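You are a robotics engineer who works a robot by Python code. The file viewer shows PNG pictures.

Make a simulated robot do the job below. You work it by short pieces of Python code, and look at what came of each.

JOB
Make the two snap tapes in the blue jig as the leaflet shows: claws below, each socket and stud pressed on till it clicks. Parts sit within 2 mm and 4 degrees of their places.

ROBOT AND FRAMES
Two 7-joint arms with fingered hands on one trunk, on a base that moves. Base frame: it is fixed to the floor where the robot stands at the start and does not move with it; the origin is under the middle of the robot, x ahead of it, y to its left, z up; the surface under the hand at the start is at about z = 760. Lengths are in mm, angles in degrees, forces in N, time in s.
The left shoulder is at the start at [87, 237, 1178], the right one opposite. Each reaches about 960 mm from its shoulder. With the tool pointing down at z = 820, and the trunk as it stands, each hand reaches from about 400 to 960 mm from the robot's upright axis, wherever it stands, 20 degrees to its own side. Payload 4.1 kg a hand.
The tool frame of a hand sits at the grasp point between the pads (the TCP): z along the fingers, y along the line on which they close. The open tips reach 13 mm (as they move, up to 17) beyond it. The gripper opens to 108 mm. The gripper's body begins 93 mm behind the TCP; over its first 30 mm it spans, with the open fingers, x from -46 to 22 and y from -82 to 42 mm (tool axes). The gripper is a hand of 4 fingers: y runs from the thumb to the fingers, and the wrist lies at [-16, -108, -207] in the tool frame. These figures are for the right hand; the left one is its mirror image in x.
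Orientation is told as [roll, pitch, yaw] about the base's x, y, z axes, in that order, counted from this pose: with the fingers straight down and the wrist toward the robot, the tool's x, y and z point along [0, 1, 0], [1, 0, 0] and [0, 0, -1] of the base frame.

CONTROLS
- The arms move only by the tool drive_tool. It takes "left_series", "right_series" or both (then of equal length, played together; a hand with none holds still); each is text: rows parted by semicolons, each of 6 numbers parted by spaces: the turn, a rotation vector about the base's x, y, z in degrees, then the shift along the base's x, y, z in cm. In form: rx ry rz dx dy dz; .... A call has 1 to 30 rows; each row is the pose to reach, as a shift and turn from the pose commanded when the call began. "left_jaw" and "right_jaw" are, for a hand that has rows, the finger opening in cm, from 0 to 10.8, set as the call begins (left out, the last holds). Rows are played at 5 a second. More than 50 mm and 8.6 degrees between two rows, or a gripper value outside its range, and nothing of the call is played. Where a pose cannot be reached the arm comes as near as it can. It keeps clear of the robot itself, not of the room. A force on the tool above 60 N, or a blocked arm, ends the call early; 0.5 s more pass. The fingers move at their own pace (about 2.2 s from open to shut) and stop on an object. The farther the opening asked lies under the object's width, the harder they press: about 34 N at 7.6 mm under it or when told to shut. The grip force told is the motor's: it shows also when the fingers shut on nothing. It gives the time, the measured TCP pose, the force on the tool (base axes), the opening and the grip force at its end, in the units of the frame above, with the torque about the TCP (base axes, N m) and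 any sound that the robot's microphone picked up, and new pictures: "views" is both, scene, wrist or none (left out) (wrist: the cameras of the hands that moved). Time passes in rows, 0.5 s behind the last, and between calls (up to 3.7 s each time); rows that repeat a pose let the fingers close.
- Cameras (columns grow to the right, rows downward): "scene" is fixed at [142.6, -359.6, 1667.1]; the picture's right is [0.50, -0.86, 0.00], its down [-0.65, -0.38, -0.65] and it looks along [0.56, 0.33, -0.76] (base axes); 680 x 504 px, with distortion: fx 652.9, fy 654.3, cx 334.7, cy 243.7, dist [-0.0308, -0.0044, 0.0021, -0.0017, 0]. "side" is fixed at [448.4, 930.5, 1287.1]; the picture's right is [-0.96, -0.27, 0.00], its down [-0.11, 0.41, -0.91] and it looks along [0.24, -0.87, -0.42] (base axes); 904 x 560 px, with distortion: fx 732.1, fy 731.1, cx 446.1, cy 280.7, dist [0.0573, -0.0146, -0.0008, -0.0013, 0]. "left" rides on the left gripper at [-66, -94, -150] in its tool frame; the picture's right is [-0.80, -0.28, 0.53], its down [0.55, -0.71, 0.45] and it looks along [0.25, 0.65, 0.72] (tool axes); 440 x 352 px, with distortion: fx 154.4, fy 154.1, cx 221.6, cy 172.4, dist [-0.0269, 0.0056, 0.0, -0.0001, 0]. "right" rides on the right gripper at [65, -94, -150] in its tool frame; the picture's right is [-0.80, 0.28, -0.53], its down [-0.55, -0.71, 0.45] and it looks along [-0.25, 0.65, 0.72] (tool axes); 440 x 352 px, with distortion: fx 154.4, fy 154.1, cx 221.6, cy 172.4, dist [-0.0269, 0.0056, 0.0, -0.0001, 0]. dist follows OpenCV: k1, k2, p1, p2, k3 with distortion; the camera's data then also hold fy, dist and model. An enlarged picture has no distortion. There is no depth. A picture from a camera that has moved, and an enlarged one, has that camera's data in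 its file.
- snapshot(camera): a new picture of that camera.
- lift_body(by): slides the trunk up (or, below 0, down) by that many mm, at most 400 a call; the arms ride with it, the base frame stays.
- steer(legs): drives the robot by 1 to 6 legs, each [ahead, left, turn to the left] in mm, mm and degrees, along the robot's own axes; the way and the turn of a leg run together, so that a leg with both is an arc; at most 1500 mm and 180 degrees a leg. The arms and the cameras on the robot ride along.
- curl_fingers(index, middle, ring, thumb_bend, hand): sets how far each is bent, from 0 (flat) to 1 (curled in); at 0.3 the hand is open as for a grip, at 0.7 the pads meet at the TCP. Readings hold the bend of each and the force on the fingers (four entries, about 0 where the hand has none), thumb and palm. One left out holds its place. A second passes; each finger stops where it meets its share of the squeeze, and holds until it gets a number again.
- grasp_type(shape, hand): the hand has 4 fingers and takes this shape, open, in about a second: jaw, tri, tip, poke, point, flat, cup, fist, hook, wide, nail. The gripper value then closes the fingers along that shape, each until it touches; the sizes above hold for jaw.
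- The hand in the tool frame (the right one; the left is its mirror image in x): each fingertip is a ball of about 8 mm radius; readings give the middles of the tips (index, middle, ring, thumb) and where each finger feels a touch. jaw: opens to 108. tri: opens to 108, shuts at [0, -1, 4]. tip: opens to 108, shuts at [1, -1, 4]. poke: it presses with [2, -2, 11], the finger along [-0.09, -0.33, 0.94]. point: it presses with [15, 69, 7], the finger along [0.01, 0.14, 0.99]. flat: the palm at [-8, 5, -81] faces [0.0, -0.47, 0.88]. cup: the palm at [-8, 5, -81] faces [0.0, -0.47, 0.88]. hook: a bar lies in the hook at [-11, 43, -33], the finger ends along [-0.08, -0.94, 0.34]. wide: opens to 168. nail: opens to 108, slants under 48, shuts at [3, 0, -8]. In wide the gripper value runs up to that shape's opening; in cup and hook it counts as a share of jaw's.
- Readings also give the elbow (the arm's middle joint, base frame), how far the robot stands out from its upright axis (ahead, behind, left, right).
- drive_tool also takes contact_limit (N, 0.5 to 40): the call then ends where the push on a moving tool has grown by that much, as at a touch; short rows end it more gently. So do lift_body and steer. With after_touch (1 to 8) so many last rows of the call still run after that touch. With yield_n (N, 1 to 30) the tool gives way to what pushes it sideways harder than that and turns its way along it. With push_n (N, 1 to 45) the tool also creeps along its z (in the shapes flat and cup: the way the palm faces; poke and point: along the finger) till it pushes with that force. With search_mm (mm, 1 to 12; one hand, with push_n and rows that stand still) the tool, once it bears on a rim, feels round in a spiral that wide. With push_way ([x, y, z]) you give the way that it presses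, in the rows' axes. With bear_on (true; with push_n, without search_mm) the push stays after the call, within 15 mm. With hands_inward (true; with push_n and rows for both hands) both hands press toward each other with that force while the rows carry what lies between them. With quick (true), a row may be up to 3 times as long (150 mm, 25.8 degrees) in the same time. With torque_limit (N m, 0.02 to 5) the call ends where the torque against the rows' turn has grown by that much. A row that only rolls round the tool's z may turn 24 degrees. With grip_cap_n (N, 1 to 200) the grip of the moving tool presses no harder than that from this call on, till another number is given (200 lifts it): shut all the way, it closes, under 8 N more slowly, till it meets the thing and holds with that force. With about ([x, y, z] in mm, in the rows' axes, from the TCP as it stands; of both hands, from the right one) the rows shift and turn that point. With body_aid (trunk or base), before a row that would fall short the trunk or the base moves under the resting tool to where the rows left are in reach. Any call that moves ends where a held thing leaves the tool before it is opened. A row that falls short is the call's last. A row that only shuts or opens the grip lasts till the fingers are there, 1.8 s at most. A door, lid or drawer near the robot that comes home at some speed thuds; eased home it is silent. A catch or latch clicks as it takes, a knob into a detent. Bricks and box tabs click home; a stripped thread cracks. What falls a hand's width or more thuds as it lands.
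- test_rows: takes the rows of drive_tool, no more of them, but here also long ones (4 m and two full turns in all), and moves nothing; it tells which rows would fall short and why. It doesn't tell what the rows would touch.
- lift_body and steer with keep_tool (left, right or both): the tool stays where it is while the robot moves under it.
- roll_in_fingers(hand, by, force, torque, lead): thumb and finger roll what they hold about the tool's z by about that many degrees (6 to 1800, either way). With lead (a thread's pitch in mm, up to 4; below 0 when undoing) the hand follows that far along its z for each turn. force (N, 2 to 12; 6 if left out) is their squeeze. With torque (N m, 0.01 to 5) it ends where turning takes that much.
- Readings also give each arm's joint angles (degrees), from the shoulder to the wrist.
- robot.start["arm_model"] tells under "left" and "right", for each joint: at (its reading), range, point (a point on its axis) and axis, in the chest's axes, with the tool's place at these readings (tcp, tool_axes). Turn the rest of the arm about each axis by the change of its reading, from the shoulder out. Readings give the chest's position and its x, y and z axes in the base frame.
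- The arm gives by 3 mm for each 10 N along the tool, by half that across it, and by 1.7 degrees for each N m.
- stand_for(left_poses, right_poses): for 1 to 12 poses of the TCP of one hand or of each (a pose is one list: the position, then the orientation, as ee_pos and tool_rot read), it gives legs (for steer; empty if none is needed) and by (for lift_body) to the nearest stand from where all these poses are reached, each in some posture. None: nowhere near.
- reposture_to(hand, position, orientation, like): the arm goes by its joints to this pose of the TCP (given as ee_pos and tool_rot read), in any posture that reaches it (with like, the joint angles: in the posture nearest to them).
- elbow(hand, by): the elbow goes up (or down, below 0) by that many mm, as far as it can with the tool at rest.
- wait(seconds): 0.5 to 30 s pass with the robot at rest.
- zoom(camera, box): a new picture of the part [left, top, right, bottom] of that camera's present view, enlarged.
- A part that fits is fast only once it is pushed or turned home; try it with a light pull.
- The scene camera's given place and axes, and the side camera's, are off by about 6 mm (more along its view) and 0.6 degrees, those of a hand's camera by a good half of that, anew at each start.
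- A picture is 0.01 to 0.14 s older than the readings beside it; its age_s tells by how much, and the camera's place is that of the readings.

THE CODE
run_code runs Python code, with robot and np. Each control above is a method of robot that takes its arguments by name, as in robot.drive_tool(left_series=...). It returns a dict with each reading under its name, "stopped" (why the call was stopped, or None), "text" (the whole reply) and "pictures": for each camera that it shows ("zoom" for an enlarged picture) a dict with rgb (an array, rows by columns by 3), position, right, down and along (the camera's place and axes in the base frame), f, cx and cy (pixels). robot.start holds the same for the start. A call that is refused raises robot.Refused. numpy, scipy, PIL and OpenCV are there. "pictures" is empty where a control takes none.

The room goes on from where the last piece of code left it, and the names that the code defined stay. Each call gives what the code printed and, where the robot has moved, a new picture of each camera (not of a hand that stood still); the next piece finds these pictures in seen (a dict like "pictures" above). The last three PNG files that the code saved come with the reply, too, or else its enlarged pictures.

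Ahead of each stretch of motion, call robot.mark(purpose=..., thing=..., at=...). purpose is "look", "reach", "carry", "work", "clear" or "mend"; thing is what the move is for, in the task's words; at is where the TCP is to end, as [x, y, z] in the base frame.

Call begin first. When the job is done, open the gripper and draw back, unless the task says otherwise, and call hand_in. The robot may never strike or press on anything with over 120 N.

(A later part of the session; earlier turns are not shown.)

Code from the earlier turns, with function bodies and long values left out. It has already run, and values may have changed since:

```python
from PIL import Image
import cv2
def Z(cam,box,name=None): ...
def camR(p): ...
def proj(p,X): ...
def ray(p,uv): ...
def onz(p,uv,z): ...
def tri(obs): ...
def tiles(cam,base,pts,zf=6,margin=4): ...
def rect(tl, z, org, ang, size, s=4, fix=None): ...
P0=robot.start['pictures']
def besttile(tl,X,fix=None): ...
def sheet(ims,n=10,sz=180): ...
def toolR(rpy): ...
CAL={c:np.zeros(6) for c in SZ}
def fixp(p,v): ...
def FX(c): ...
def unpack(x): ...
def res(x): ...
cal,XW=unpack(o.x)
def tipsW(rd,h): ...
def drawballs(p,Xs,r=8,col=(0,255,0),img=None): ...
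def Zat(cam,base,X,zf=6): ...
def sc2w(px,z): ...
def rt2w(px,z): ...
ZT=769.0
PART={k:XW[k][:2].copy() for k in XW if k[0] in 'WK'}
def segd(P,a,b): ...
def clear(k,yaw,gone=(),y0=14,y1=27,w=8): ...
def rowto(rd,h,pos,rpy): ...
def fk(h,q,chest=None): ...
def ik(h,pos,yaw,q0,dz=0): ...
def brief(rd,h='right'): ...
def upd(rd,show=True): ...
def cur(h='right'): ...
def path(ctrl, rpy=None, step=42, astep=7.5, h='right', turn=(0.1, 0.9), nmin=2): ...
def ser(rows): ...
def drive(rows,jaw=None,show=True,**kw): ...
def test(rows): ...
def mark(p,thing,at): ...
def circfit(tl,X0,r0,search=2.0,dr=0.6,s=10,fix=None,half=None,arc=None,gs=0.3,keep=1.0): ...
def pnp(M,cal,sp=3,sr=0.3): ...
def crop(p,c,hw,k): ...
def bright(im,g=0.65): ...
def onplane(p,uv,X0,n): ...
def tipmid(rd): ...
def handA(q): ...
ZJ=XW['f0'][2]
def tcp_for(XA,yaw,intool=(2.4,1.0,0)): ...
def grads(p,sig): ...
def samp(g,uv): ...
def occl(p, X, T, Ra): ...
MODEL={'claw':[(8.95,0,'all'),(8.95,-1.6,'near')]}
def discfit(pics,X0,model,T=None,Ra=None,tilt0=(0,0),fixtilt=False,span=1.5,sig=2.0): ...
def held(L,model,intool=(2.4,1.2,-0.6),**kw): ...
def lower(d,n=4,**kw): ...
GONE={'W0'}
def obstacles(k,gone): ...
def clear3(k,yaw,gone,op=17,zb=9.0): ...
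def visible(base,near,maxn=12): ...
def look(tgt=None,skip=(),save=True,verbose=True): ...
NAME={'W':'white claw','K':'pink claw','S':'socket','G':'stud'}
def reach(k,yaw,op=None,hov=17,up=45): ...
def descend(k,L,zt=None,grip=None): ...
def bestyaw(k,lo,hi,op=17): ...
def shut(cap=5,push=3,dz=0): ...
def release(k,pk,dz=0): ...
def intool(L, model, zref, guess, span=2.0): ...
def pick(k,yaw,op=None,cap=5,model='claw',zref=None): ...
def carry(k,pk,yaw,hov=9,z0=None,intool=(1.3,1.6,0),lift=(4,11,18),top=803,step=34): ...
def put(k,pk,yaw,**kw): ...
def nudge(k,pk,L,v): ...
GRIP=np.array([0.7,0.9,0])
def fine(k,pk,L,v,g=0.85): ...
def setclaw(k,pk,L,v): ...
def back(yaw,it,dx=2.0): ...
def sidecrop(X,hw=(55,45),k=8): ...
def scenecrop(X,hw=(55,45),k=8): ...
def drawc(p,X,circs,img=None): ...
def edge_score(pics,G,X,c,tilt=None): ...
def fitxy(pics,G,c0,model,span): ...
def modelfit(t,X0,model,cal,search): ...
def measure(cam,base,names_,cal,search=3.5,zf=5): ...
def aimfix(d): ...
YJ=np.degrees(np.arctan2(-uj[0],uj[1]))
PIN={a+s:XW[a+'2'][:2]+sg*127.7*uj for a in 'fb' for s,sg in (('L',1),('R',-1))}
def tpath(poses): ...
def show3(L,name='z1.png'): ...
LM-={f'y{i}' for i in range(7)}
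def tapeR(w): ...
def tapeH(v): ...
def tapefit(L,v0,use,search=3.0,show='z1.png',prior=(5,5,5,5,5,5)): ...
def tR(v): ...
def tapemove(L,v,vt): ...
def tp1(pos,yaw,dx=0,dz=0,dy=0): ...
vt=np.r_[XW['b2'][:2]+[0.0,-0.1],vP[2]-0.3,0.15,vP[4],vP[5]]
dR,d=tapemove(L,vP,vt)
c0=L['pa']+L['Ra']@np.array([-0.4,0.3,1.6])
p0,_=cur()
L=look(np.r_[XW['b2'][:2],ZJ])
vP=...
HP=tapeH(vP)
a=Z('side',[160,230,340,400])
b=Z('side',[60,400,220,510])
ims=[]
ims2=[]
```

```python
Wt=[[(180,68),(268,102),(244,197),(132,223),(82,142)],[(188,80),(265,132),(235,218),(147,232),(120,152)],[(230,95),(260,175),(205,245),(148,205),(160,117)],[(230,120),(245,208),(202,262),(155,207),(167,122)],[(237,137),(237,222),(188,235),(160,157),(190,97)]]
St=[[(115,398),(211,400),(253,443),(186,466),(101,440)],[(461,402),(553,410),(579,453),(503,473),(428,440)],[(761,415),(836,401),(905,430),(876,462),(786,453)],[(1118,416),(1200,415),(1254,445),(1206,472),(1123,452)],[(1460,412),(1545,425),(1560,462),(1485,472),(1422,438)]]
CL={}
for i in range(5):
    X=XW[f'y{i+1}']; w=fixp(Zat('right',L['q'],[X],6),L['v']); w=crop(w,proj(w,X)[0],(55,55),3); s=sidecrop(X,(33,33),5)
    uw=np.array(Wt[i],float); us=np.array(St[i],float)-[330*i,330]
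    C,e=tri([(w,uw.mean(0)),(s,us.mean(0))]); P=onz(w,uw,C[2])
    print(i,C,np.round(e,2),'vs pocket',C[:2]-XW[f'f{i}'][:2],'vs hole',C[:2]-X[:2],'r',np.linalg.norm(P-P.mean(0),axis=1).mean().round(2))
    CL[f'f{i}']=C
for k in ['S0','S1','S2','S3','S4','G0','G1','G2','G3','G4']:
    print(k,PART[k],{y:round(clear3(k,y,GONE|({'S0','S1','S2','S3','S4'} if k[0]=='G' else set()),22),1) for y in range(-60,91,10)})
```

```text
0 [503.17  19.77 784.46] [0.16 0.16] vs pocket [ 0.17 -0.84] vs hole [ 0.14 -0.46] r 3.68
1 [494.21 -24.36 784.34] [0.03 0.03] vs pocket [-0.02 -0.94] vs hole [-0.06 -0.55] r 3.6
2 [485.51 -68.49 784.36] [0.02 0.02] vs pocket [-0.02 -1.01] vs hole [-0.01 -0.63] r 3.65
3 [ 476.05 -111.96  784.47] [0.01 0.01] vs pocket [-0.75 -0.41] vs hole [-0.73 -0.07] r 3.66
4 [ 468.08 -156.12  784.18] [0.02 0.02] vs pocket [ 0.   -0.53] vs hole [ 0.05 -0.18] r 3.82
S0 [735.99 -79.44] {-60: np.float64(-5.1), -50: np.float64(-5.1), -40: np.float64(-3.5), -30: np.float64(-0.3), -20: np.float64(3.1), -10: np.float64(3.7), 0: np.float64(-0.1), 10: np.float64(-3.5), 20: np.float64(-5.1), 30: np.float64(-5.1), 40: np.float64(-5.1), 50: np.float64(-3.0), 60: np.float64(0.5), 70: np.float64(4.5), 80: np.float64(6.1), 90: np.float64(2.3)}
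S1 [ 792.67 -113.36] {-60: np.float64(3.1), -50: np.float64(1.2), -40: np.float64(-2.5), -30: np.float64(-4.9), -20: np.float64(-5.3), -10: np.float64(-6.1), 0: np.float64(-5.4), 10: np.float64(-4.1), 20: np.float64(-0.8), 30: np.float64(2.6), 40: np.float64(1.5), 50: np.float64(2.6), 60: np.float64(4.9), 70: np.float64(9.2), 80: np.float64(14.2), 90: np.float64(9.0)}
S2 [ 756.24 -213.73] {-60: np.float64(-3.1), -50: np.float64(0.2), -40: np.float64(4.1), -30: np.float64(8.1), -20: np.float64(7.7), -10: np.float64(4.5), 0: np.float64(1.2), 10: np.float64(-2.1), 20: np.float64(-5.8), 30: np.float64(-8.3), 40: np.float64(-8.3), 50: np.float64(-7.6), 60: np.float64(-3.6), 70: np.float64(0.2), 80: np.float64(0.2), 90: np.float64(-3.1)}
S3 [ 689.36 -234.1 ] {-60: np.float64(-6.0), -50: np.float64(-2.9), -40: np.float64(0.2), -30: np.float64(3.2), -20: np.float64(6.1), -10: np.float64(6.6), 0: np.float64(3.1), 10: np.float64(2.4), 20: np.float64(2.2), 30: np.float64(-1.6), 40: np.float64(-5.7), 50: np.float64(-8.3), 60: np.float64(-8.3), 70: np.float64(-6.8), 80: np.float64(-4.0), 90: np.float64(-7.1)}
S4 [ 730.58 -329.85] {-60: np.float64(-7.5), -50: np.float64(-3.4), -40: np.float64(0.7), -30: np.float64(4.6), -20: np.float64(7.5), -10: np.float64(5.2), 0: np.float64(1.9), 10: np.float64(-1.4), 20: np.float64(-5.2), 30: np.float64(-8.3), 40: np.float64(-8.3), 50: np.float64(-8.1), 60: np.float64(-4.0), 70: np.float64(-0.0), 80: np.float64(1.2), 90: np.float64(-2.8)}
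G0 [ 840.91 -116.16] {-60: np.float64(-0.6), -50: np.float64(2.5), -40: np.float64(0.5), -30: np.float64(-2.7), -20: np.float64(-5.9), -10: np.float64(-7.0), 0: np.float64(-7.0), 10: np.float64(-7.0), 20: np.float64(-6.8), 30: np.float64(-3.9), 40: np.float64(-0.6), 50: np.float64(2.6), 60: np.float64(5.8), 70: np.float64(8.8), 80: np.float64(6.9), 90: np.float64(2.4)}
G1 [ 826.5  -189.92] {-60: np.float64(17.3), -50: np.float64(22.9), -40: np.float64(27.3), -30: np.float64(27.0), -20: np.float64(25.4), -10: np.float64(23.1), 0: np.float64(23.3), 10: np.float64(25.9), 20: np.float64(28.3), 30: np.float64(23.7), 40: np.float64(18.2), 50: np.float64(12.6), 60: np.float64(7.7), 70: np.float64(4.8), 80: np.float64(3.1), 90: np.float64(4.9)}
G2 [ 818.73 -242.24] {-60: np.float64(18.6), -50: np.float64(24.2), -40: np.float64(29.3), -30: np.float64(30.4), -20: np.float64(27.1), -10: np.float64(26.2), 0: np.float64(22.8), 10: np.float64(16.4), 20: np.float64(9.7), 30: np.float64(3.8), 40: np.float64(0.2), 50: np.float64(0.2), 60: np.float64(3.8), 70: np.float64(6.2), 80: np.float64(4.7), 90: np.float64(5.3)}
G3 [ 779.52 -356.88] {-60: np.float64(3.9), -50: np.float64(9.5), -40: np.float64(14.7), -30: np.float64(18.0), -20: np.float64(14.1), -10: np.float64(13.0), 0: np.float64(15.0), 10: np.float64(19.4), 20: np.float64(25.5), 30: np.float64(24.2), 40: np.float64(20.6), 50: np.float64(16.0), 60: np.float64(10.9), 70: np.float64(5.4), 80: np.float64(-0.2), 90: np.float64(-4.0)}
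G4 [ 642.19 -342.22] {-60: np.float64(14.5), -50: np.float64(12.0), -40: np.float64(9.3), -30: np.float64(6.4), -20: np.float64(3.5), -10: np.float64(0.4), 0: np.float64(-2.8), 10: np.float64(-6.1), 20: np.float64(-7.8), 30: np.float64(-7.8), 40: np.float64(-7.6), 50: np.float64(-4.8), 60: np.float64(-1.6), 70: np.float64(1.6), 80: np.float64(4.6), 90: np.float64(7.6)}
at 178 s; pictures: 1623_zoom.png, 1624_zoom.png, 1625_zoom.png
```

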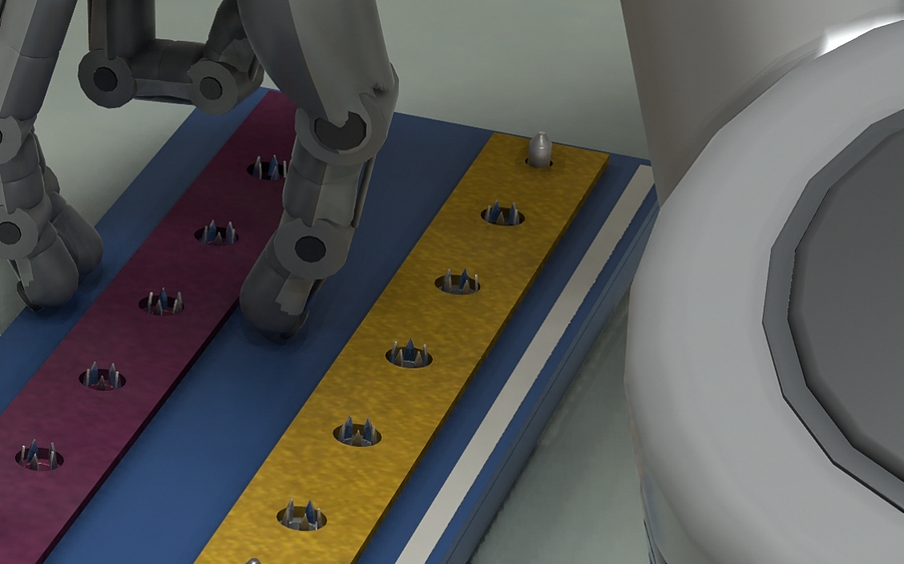

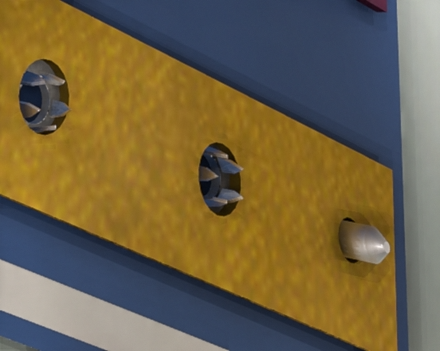

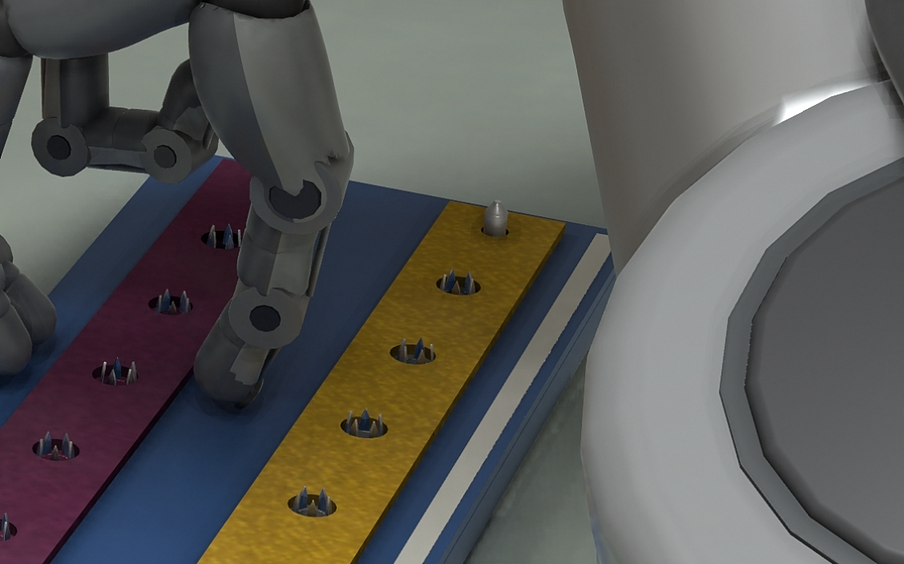

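```python
p0,_=cur()
rows=path([p0+[0,0,30],[575,-108,830]],[0,0,-12],step=20)
rd=drive(rows)
k='S3'; yaw=bestyaw(k,-24,-6,op=22)
mark('reach',NAME['S'],tcp_for(np.r_[PART[k],ZT+.5],yaw,GRIP))
rd=upd(robot.grasp_type(shape='nail',hand='right'))
tgt=tcp_for(np.r_[PART[k],ZT+17],yaw,GRIP); p0,_=cur()
rows=path([np.r_[(p0[:2]+tgt[:2])/2,832],tgt+[0,0,44],tgt],[0,0,yaw],step=26,nmin=11)
print(np.round(rows[:,5]*10+p0[2]))
if test(rows):
    rd=drive(rows,jaw=22)
    L=look(np.r_[PART[k],ZT])
    X,t=intool(L,MODEL['S'],ZT,(L['Ra'].T@(np.r_[PART[k],ZT]-L['pa']))[:2],span=1.0); print(X[:2]-PART[k])
```

```text
t=179.3 pos=[576.2, -108.1, 830.2] rot=[-0.2, -0.1, -12.3] F=[0.1, -0.4, -0.5] T=[-0.04, -0.01, 0.0] w=40.1 g=0.1 stop=None
   tips=[[9.8, 26.7, 3.6], [-8.3, 28.2, 3.7], [-26.7, -8.8, -59.6], [-1.7, -27.9, 2.9]] ff=[0.1, 0.1, 0.0, 0.0, 0.1, 0.0] q=[25.6, 13.0, -37.3, 117.3, -5.0, -107.2, 54.3] chest=[3.8, -0.2, 1167.5] 
   right joints allow a turn about the tool's z of: [30.0, -270.0]
 yaw -14 clear 7.7
t=180.2 pos=[575.9, -108.0, 830.1] rot=[-0.2, -0.2, -12.3] F=[-0.2, 0.6, -0.7] T=[-0.02, 0.02, 0.05] w=102.0 g=0.1 stop=None
   tips=[[1.0, 61.3, 3.6], [-10.2, -2.9, -47.3], [-26.7, -8.8, -59.6], [-7.2, -60.2, 2.0]] ff=[0.0, 0.0, 0.1, 0.0, 0.0, 0.0] q=[25.6, 13.0, -37.4, 117.3, -5.2, -107.2, 54.4] chest=[3.7, -0.1, 1167.5] 
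   
[830. 831. 831. 831. 831. 831. 830. 822. 808. 794. 785.]
test: every row is in reach
t=183.7 pos=[689.9, -236.2, 782.5] rot=[0.2, 0.2, -14.1] F=[-0.5, 0.1, 0.3] T=[-0.02, 0.02, 0.04] w=22.6 g=0.1 stop=None
   tips=[[2.4, 18.3, -7.2], [-9.1, -3.1, -50.3], [-26.7, -8.8, -59.6], [0.1, -19.6, -8.6]] ff=[0.0, 0.0, 0.0, 0.1, 0.1, 0.0] q=[28.7, 22.5, -25.7, 97.7, 6.6, -86.4, 47.5] chest=[5.3, 0.8, 1170.2] 
   right joints allow a turn about the tool's z of: [140.0, -170.0]
 pnp n=7 bad=[] maxerr=0.14 [-1.88  2.22  0.38  0.15 -0.18  0.09] A-read [-3.1   0.8   2.09] TCP A [ 686.8  -235.4   784.59] rot [  0.24   0.33 -14.12]
 target in tool [ 1.82  2.25 15.58]
 part [ 689.28 -234.13  769.  ] free fit z 769.79 in tool [ 1.77  2.19 15.58] score 1.28
[-0.07 -0.03]
at 184 s; pictures: scene, right, side, z1.png, z2.png
```

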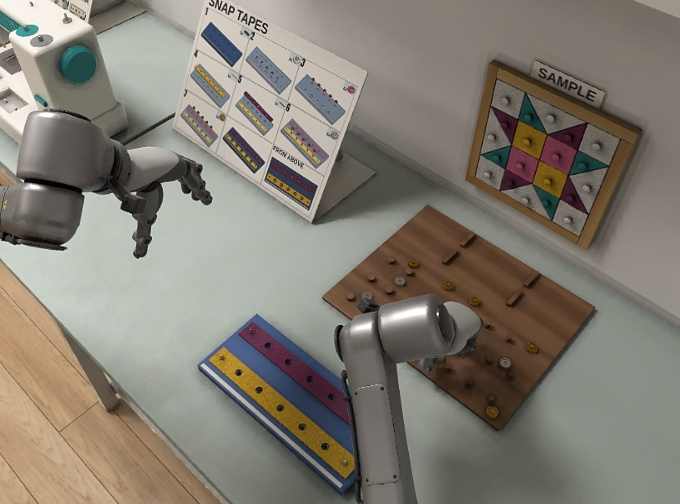

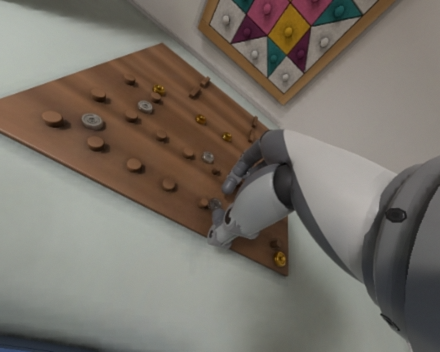

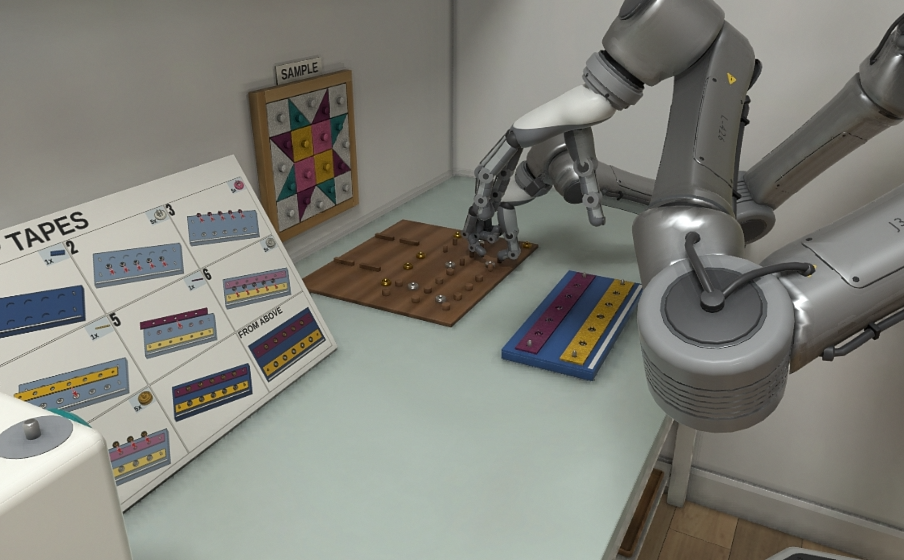

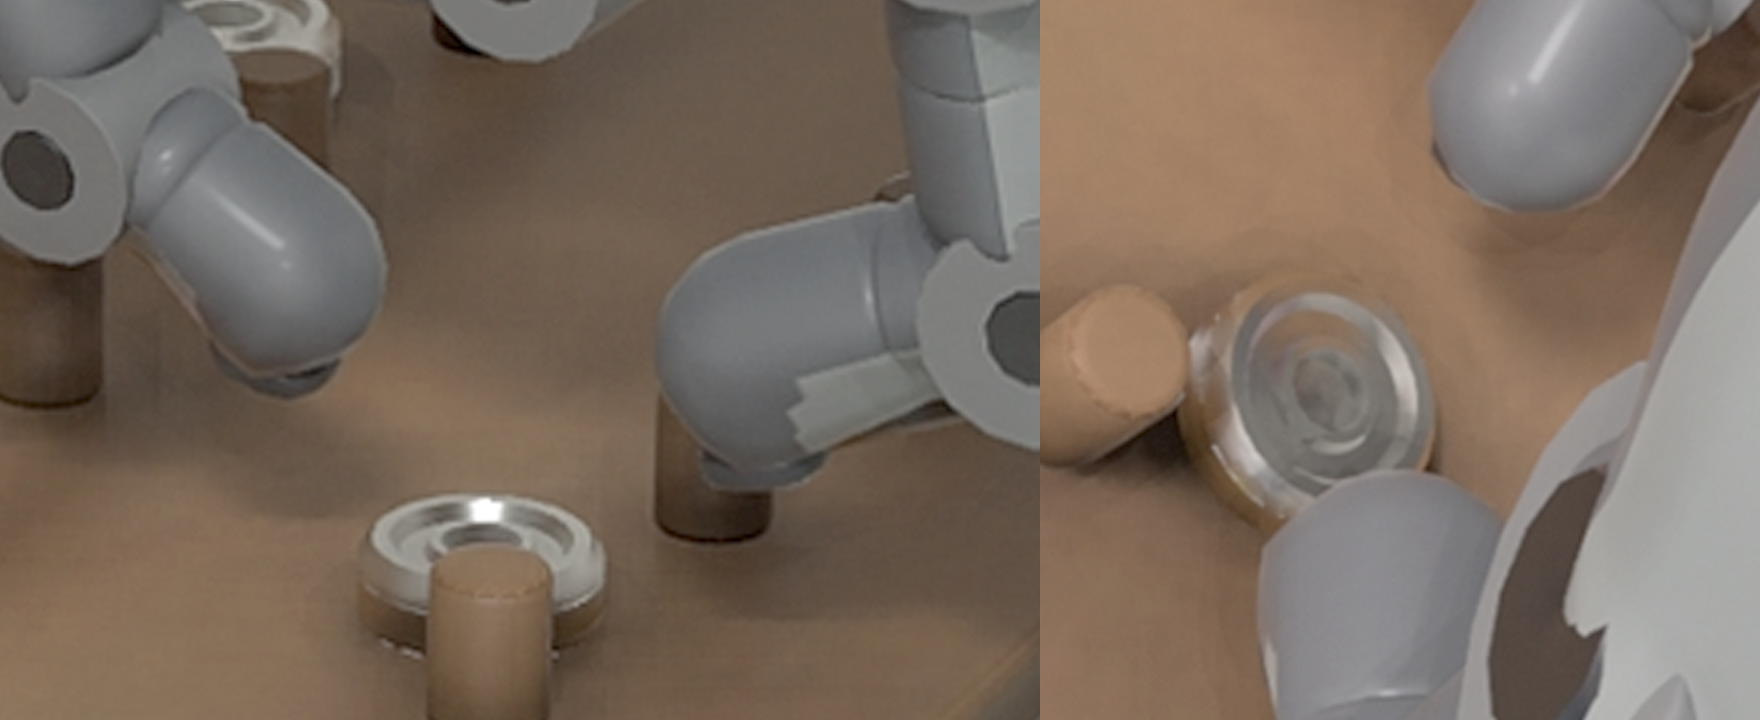

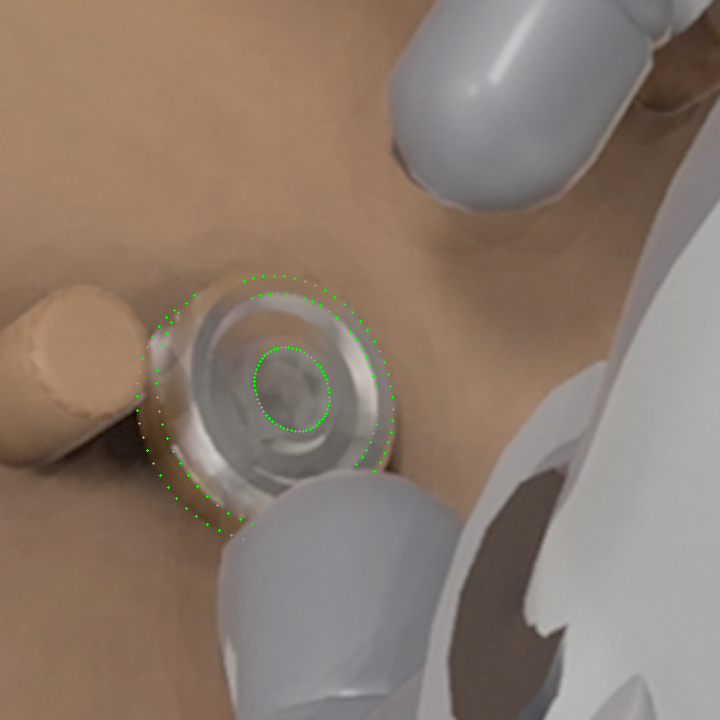

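```python
GS=np.array([1.1,-0.2,0])
rd=descend(k,L,ZT-0.3,grip=GS)
L=look(np.r_[PART[k],ZT],skip=[k]); X,t=intool(L,MODEL['S'],ZT,GS,span=1.2)
```

```text
descend [  2.48   0.19 -15.89]
t=185.0 pos=[692.5, -236.0, 768.7] rot=[0.1, 0.1, -14.2] F=[0.3, -0.2, 0.4] T=[-0.01, -0.01, 0.01] w=22.6 g=0.1 stop=None
   tips=[[2.4, 18.3, -7.2], [-9.1, -3.1, -50.3], [-26.7, -8.8, -59.6], [0.1, -19.6, -8.6]] ff=[0.3, 0.1, 0.0, 0.1, 0.0, 0.0] q=[28.1, 22.1, -26.2, 95.8, 5.9, -84.0, 47.8] chest=[5.2, 0.9, 1170.2] 
   right_touch: [[6.1, 16.8, 1.4], -, -, -] | right joints allow a turn about the tool's z of: [130.0, -150.0]
 pnp n=7 bad=[] maxerr=0.13 [-1.59  0.73 -0.11  0.08 -0.24 -0.05] A-read [-3.07  0.84  1.19] TCP A [ 689.43 -235.16  769.89] rot [  0.21   0.27 -14.32]
 target in tool [ 1.01 -0.33  0.9 ]
 part [ 689.24 -234.11  769.  ] free fit z 769.74 in tool [ 0.97 -0.44  0.9 ] score 1.38
at 185 s; pictures: scene, right, side, z1.png, z2.png
```

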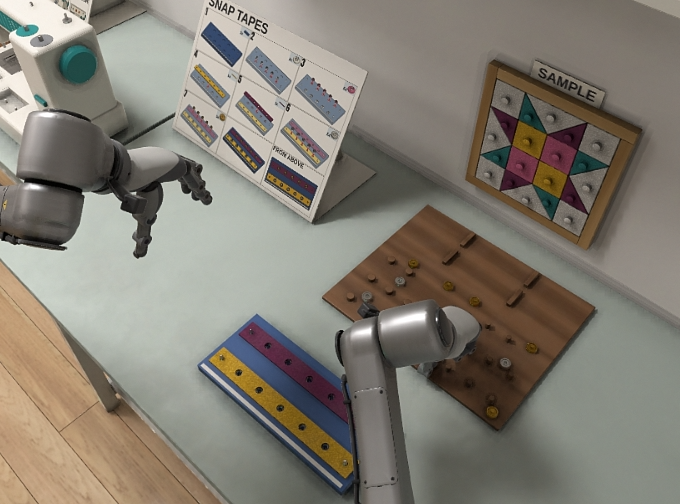

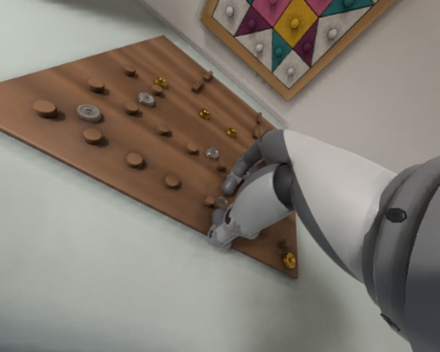

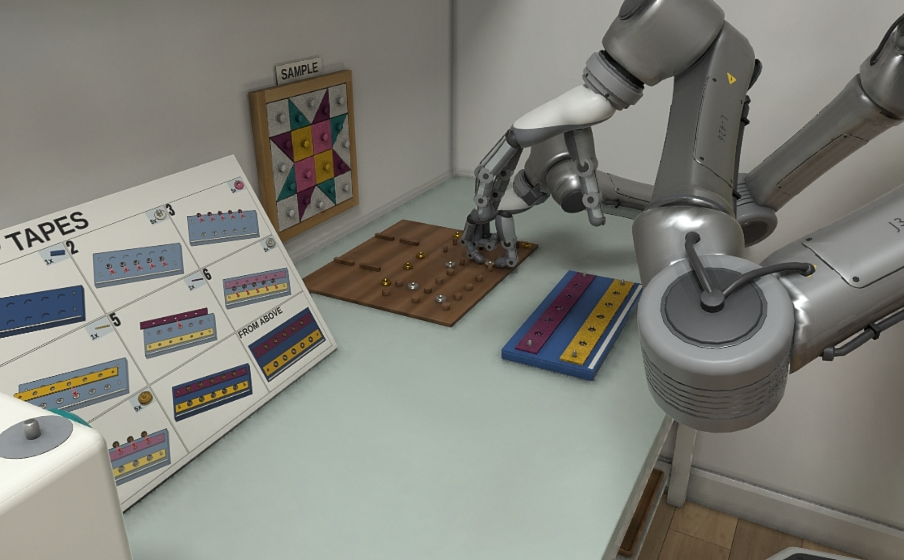

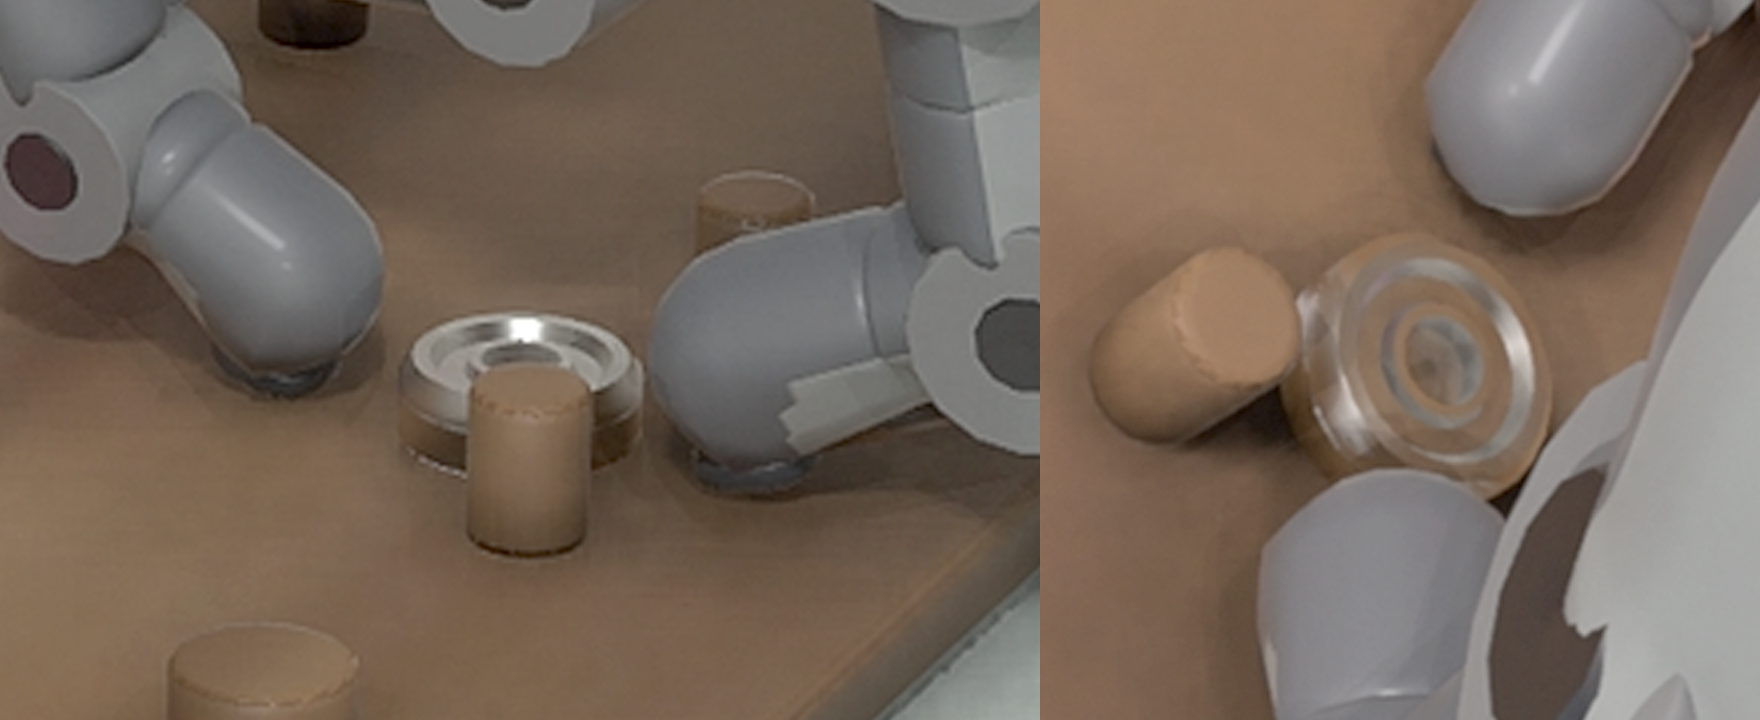

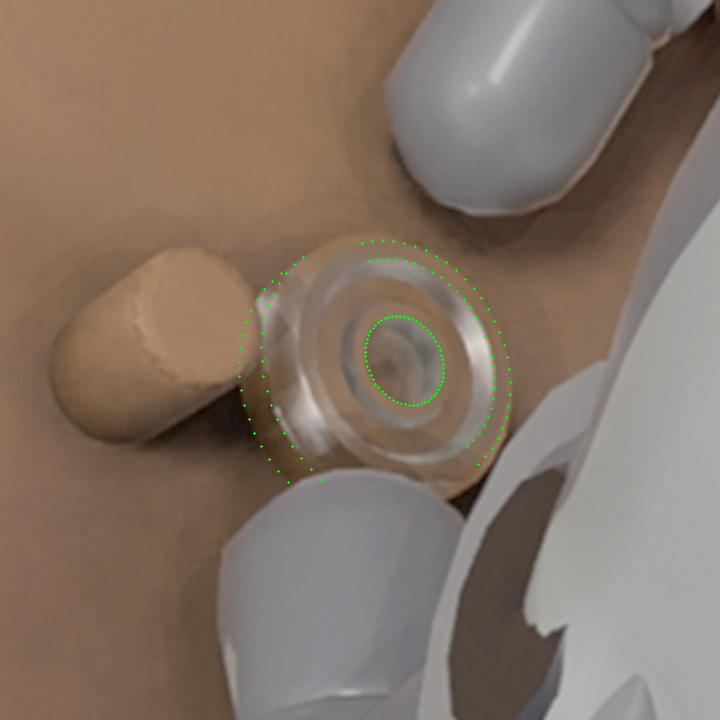

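```python
rd=shut(cap=5,push=3); LM.discard(k)
L=look(np.r_[PART[k],ZT]); X,t=intool(L,MODEL['S'],ZT,GS,span=1.2)
v,s,ims=discfit([L['sa2'],L['wa2']],X,MODEL['S'],L['T'],L['Ra'],span=0.4); Image.fromarray(np.hstack(ims)).save('z1.png'); print(' both cams',L['Ra'].T@(v[:3]-L['pa']),v[2:],round(s,2))
```

```text
t=187.0 pos=[692.4, -236.2, 769.1] rot=[0.2, 0.1, -14.1] F=[-1.1, -0.1, 3.1] T=[-0.04, 0.01, -0.01] w=12.8 g=4.9 stop=None
   tips=[[3.4, 13.8, -7.0], [-8.4, -3.3, -60.7], [-27.9, -6.1, -69.0], [0.6, -13.9, -8.7]] ff=[3.7, 0.0, 0.1, 0.0, 4.8, 0.0] q=[28.1, 22.1, -26.2, 95.8, 5.9, -84.0, 47.7] chest=[4.8, 1.0, 1170.2] 
   left_mean force: [0.17, -0.1, -0.3] | right_mean force: [-0.62, -0.14, 3.27] | right_touch: [[2.4, 9.4, -5.1], -, -, [2.1, -8.3, -5.7]] | right joints allow a turn about the tool's z of: [130.0, -150.0]
 pnp n=7 bad=[] maxerr=0.13 [-1.86  0.96  0.32  0.07 -0.22 -0.04] A-read [-3.04  0.77  0.64] TCP A [ 689.36 -235.43  769.74] rot [  0.25   0.24 -14.32]
 target in tool [ 1.29 -0.33  0.75]
 part [ 690.35 -234.32  769.  ] free fit z 769.93 in tool [1.32 0.69 0.75] score 1.24
 both cams [1.34 0.78 0.77] [768.98   0.21   0.71] 2.77
at 187 s; pictures: scene, right, side, z2.png, z1.png
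```

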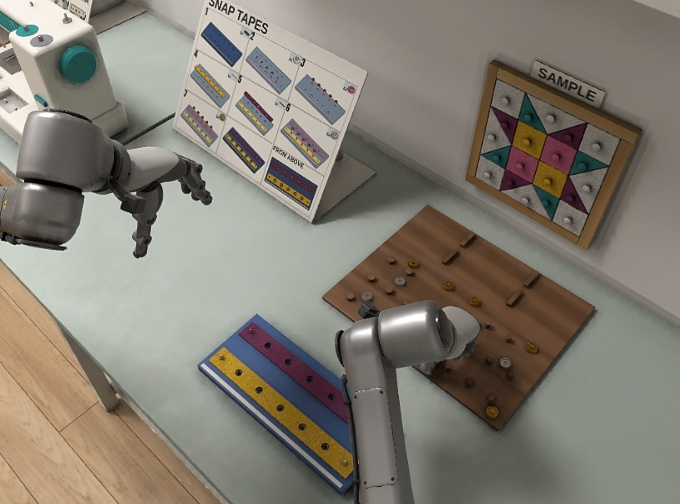

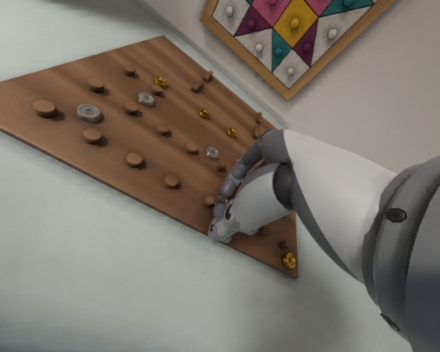

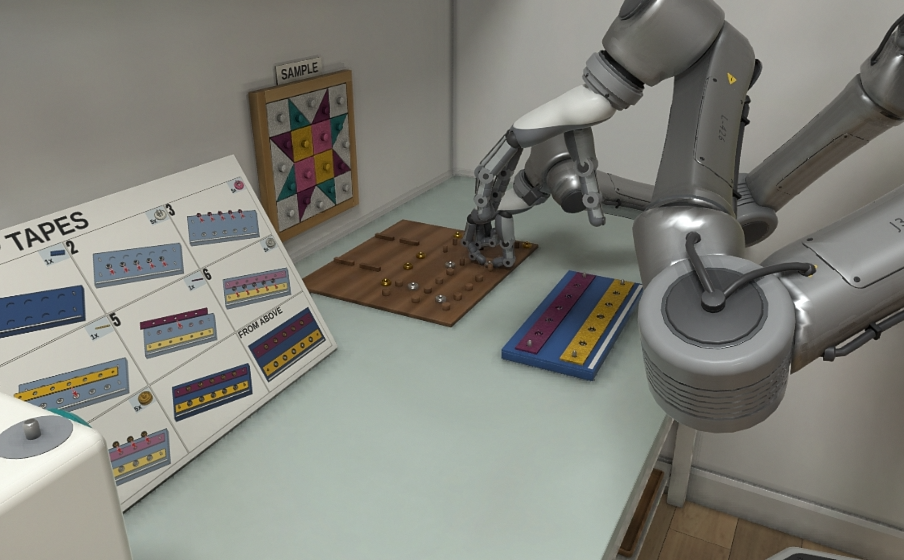

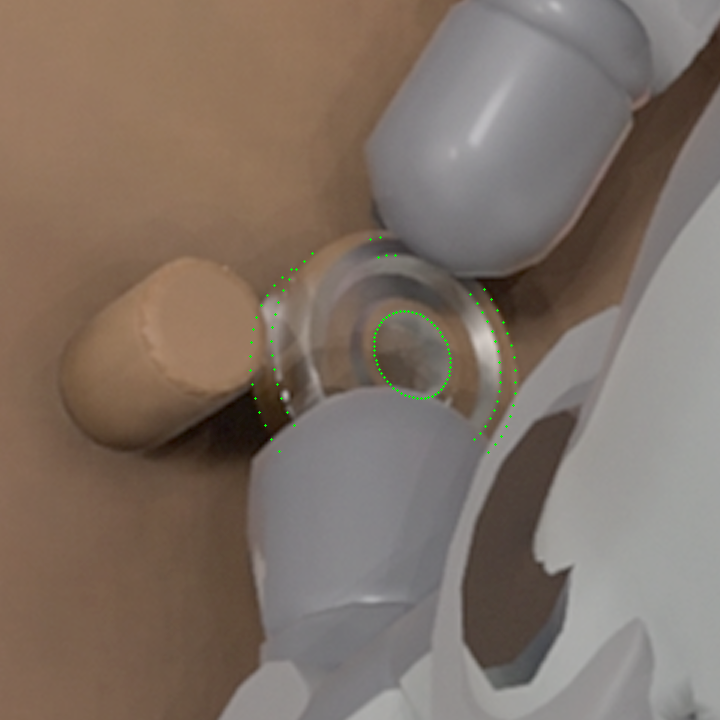

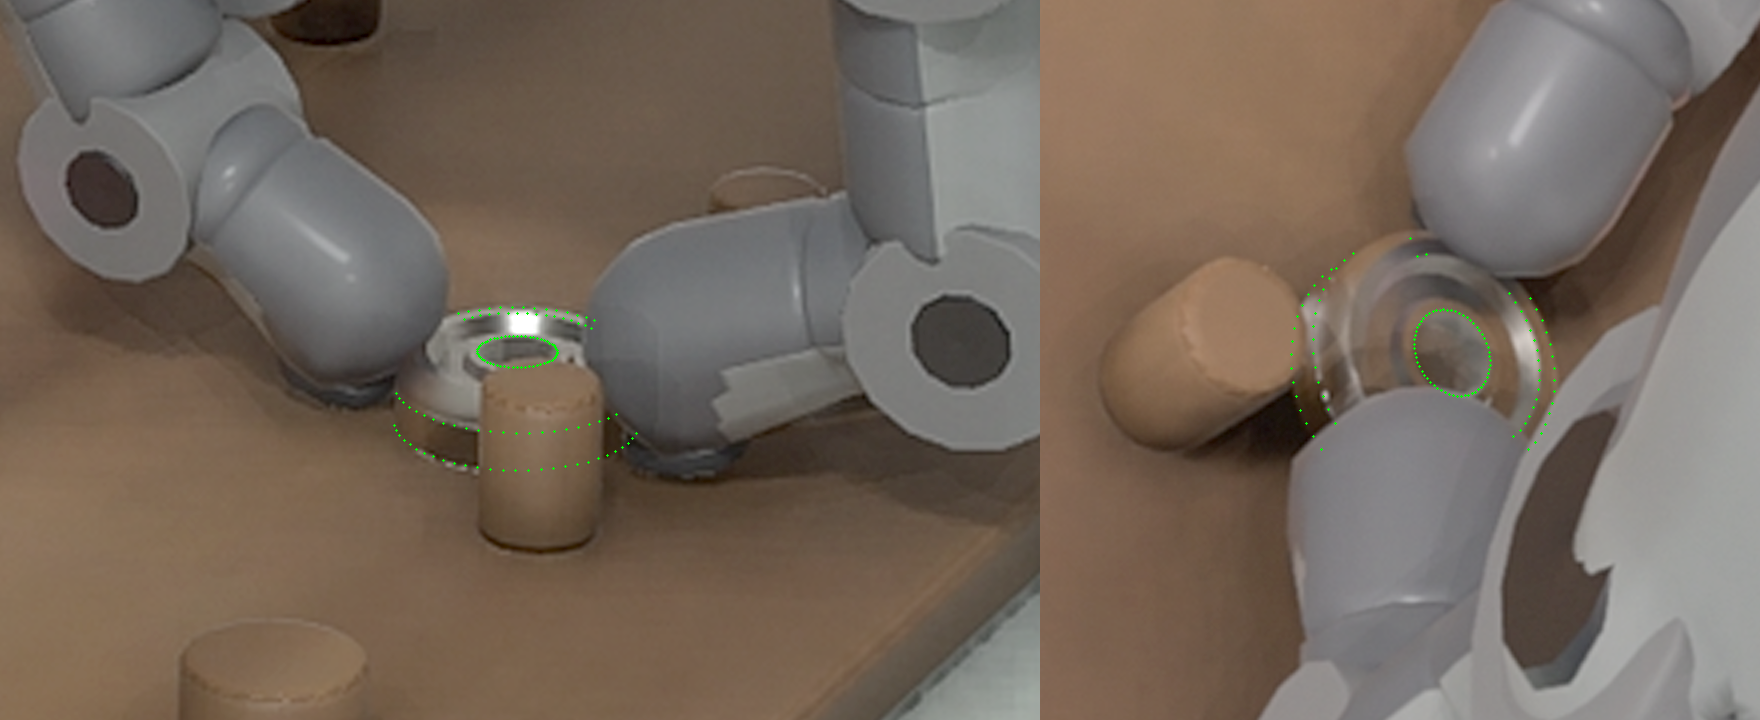

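```python
ZP=781.16
tg=tcp_for(np.r_[CL['f4'][:2],ZP+0.8],-11,(1.3,0.7,0)); mark('carry',NAME['S'],tg)
rows=np.zeros((4,6)); rows[:,5]=[0.4,1.1,1.8,2.4]
rd=drive(rows); GONE.add(k)
L=look(None); v=held(L,MODEL['S'],(1.3,0.7,0.8))
```

```text
t=188.3 pos=[692.1, -235.5, 791.3] rot=[0.2, 0.1, -14.2] F=[-0.4, -0.2, 0.2] T=[0.0, 0.01, 0.01] w=9.2 g=4.8 stop=None
   tips=[[2.1, 13.6, -6.2], [-8.4, -3.3, -60.7], [-27.9, -6.1, -69.0], [0.5, -13.2, -9.7]] ff=[5.6, 0.0, 0.0, 0.0, 4.9, 0.1] q=[29.3, 22.3, -25.3, 98.0, 6.7, -87.3, 47.2] chest=[5.3, 0.8, 1170.2] 
   right_touch: [[1.6, 9.5, -1.4], -, -, [1.0, -7.6, -1.2]] | right joints allow a turn about the tool's z of: [140.0, -160.0]
 pnp n=7 bad=[] maxerr=0.12 [-1.3   1.92  0.42  0.11 -0.15  0.11] A-read [-2.87  1.06  1.23] TCP A [ 689.23 -234.44  792.53] rot [  0.28   0.22 -14.33]
part [ 688.19 -232.25  792.93   -2.76    6.36] score 2.5 in tool [ 1.87 -1.55 -0.38]
at 188 s; pictures: scene, right, side, z1.png
```

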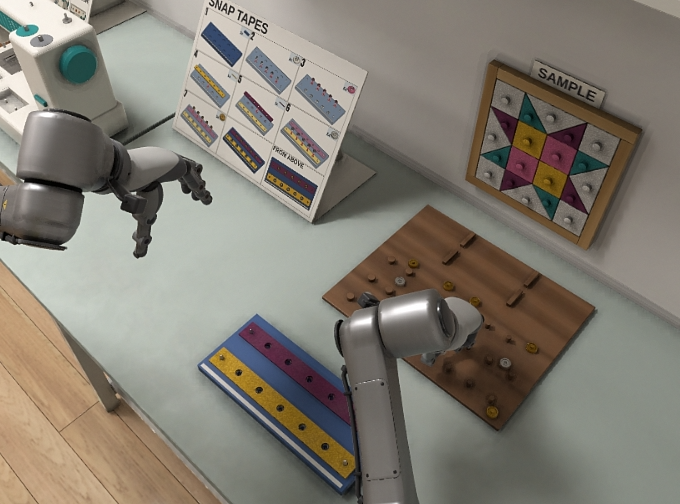

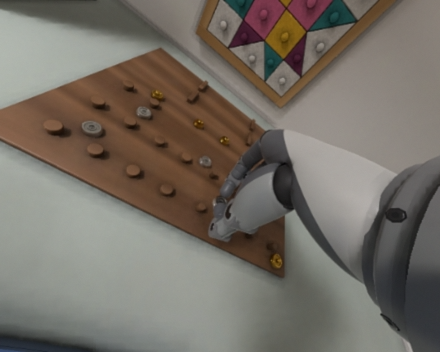

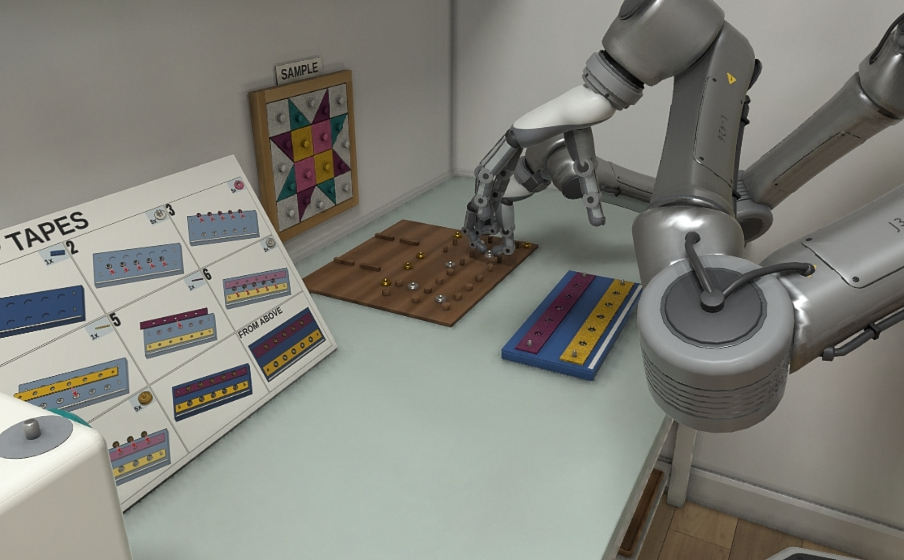

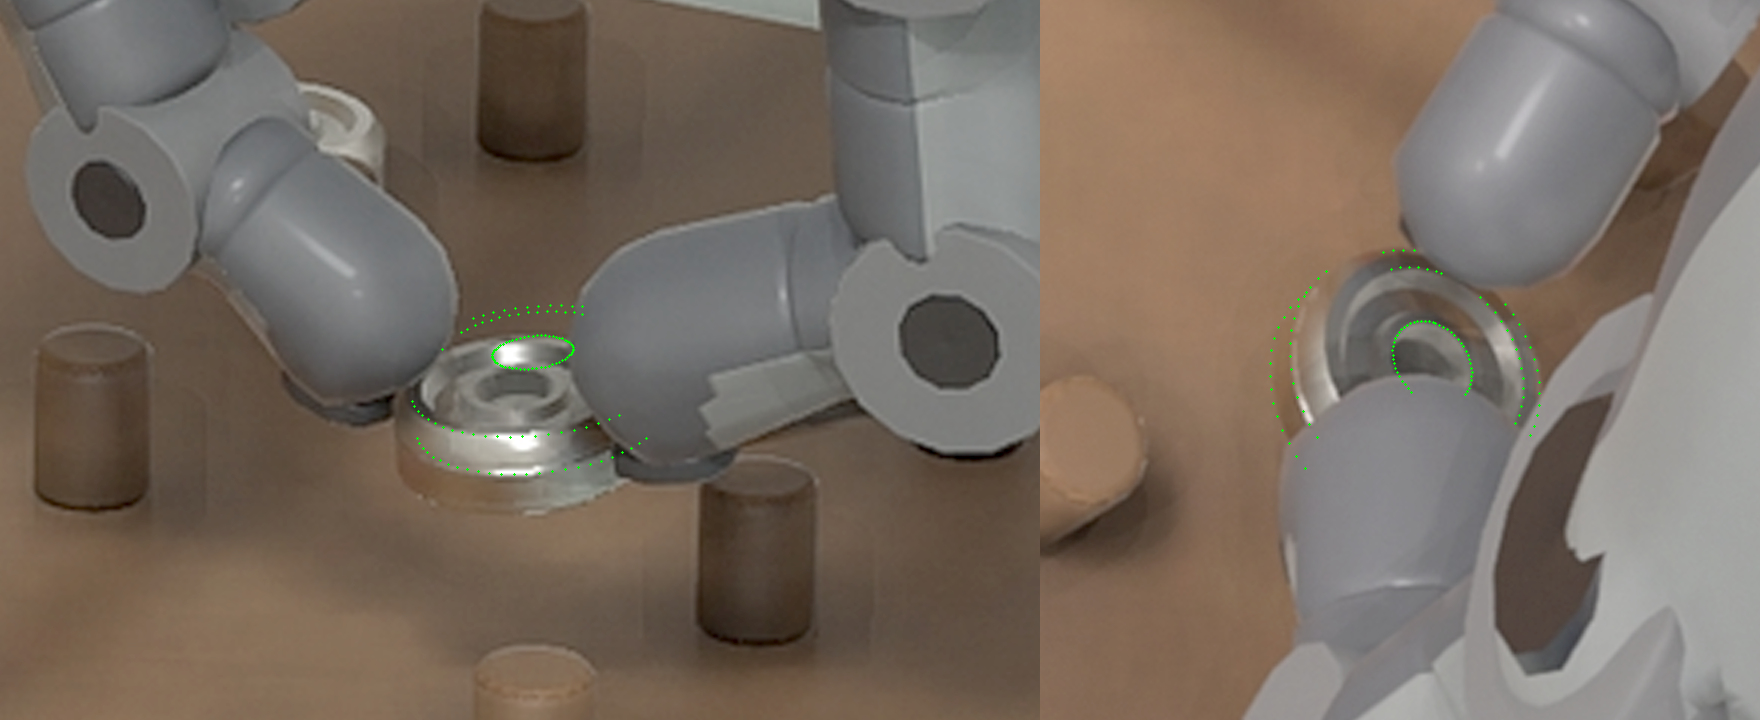

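```python
v=held(L,MODEL['S'],(1.8,0.7,3.3),span=1.2)
```

```text
part [ 690.32 -234.51  789.19   -4.94    3.62] score 2.73 in tool [0.18 1.09 3.33]
at 188 s; pictures: z1.png
```

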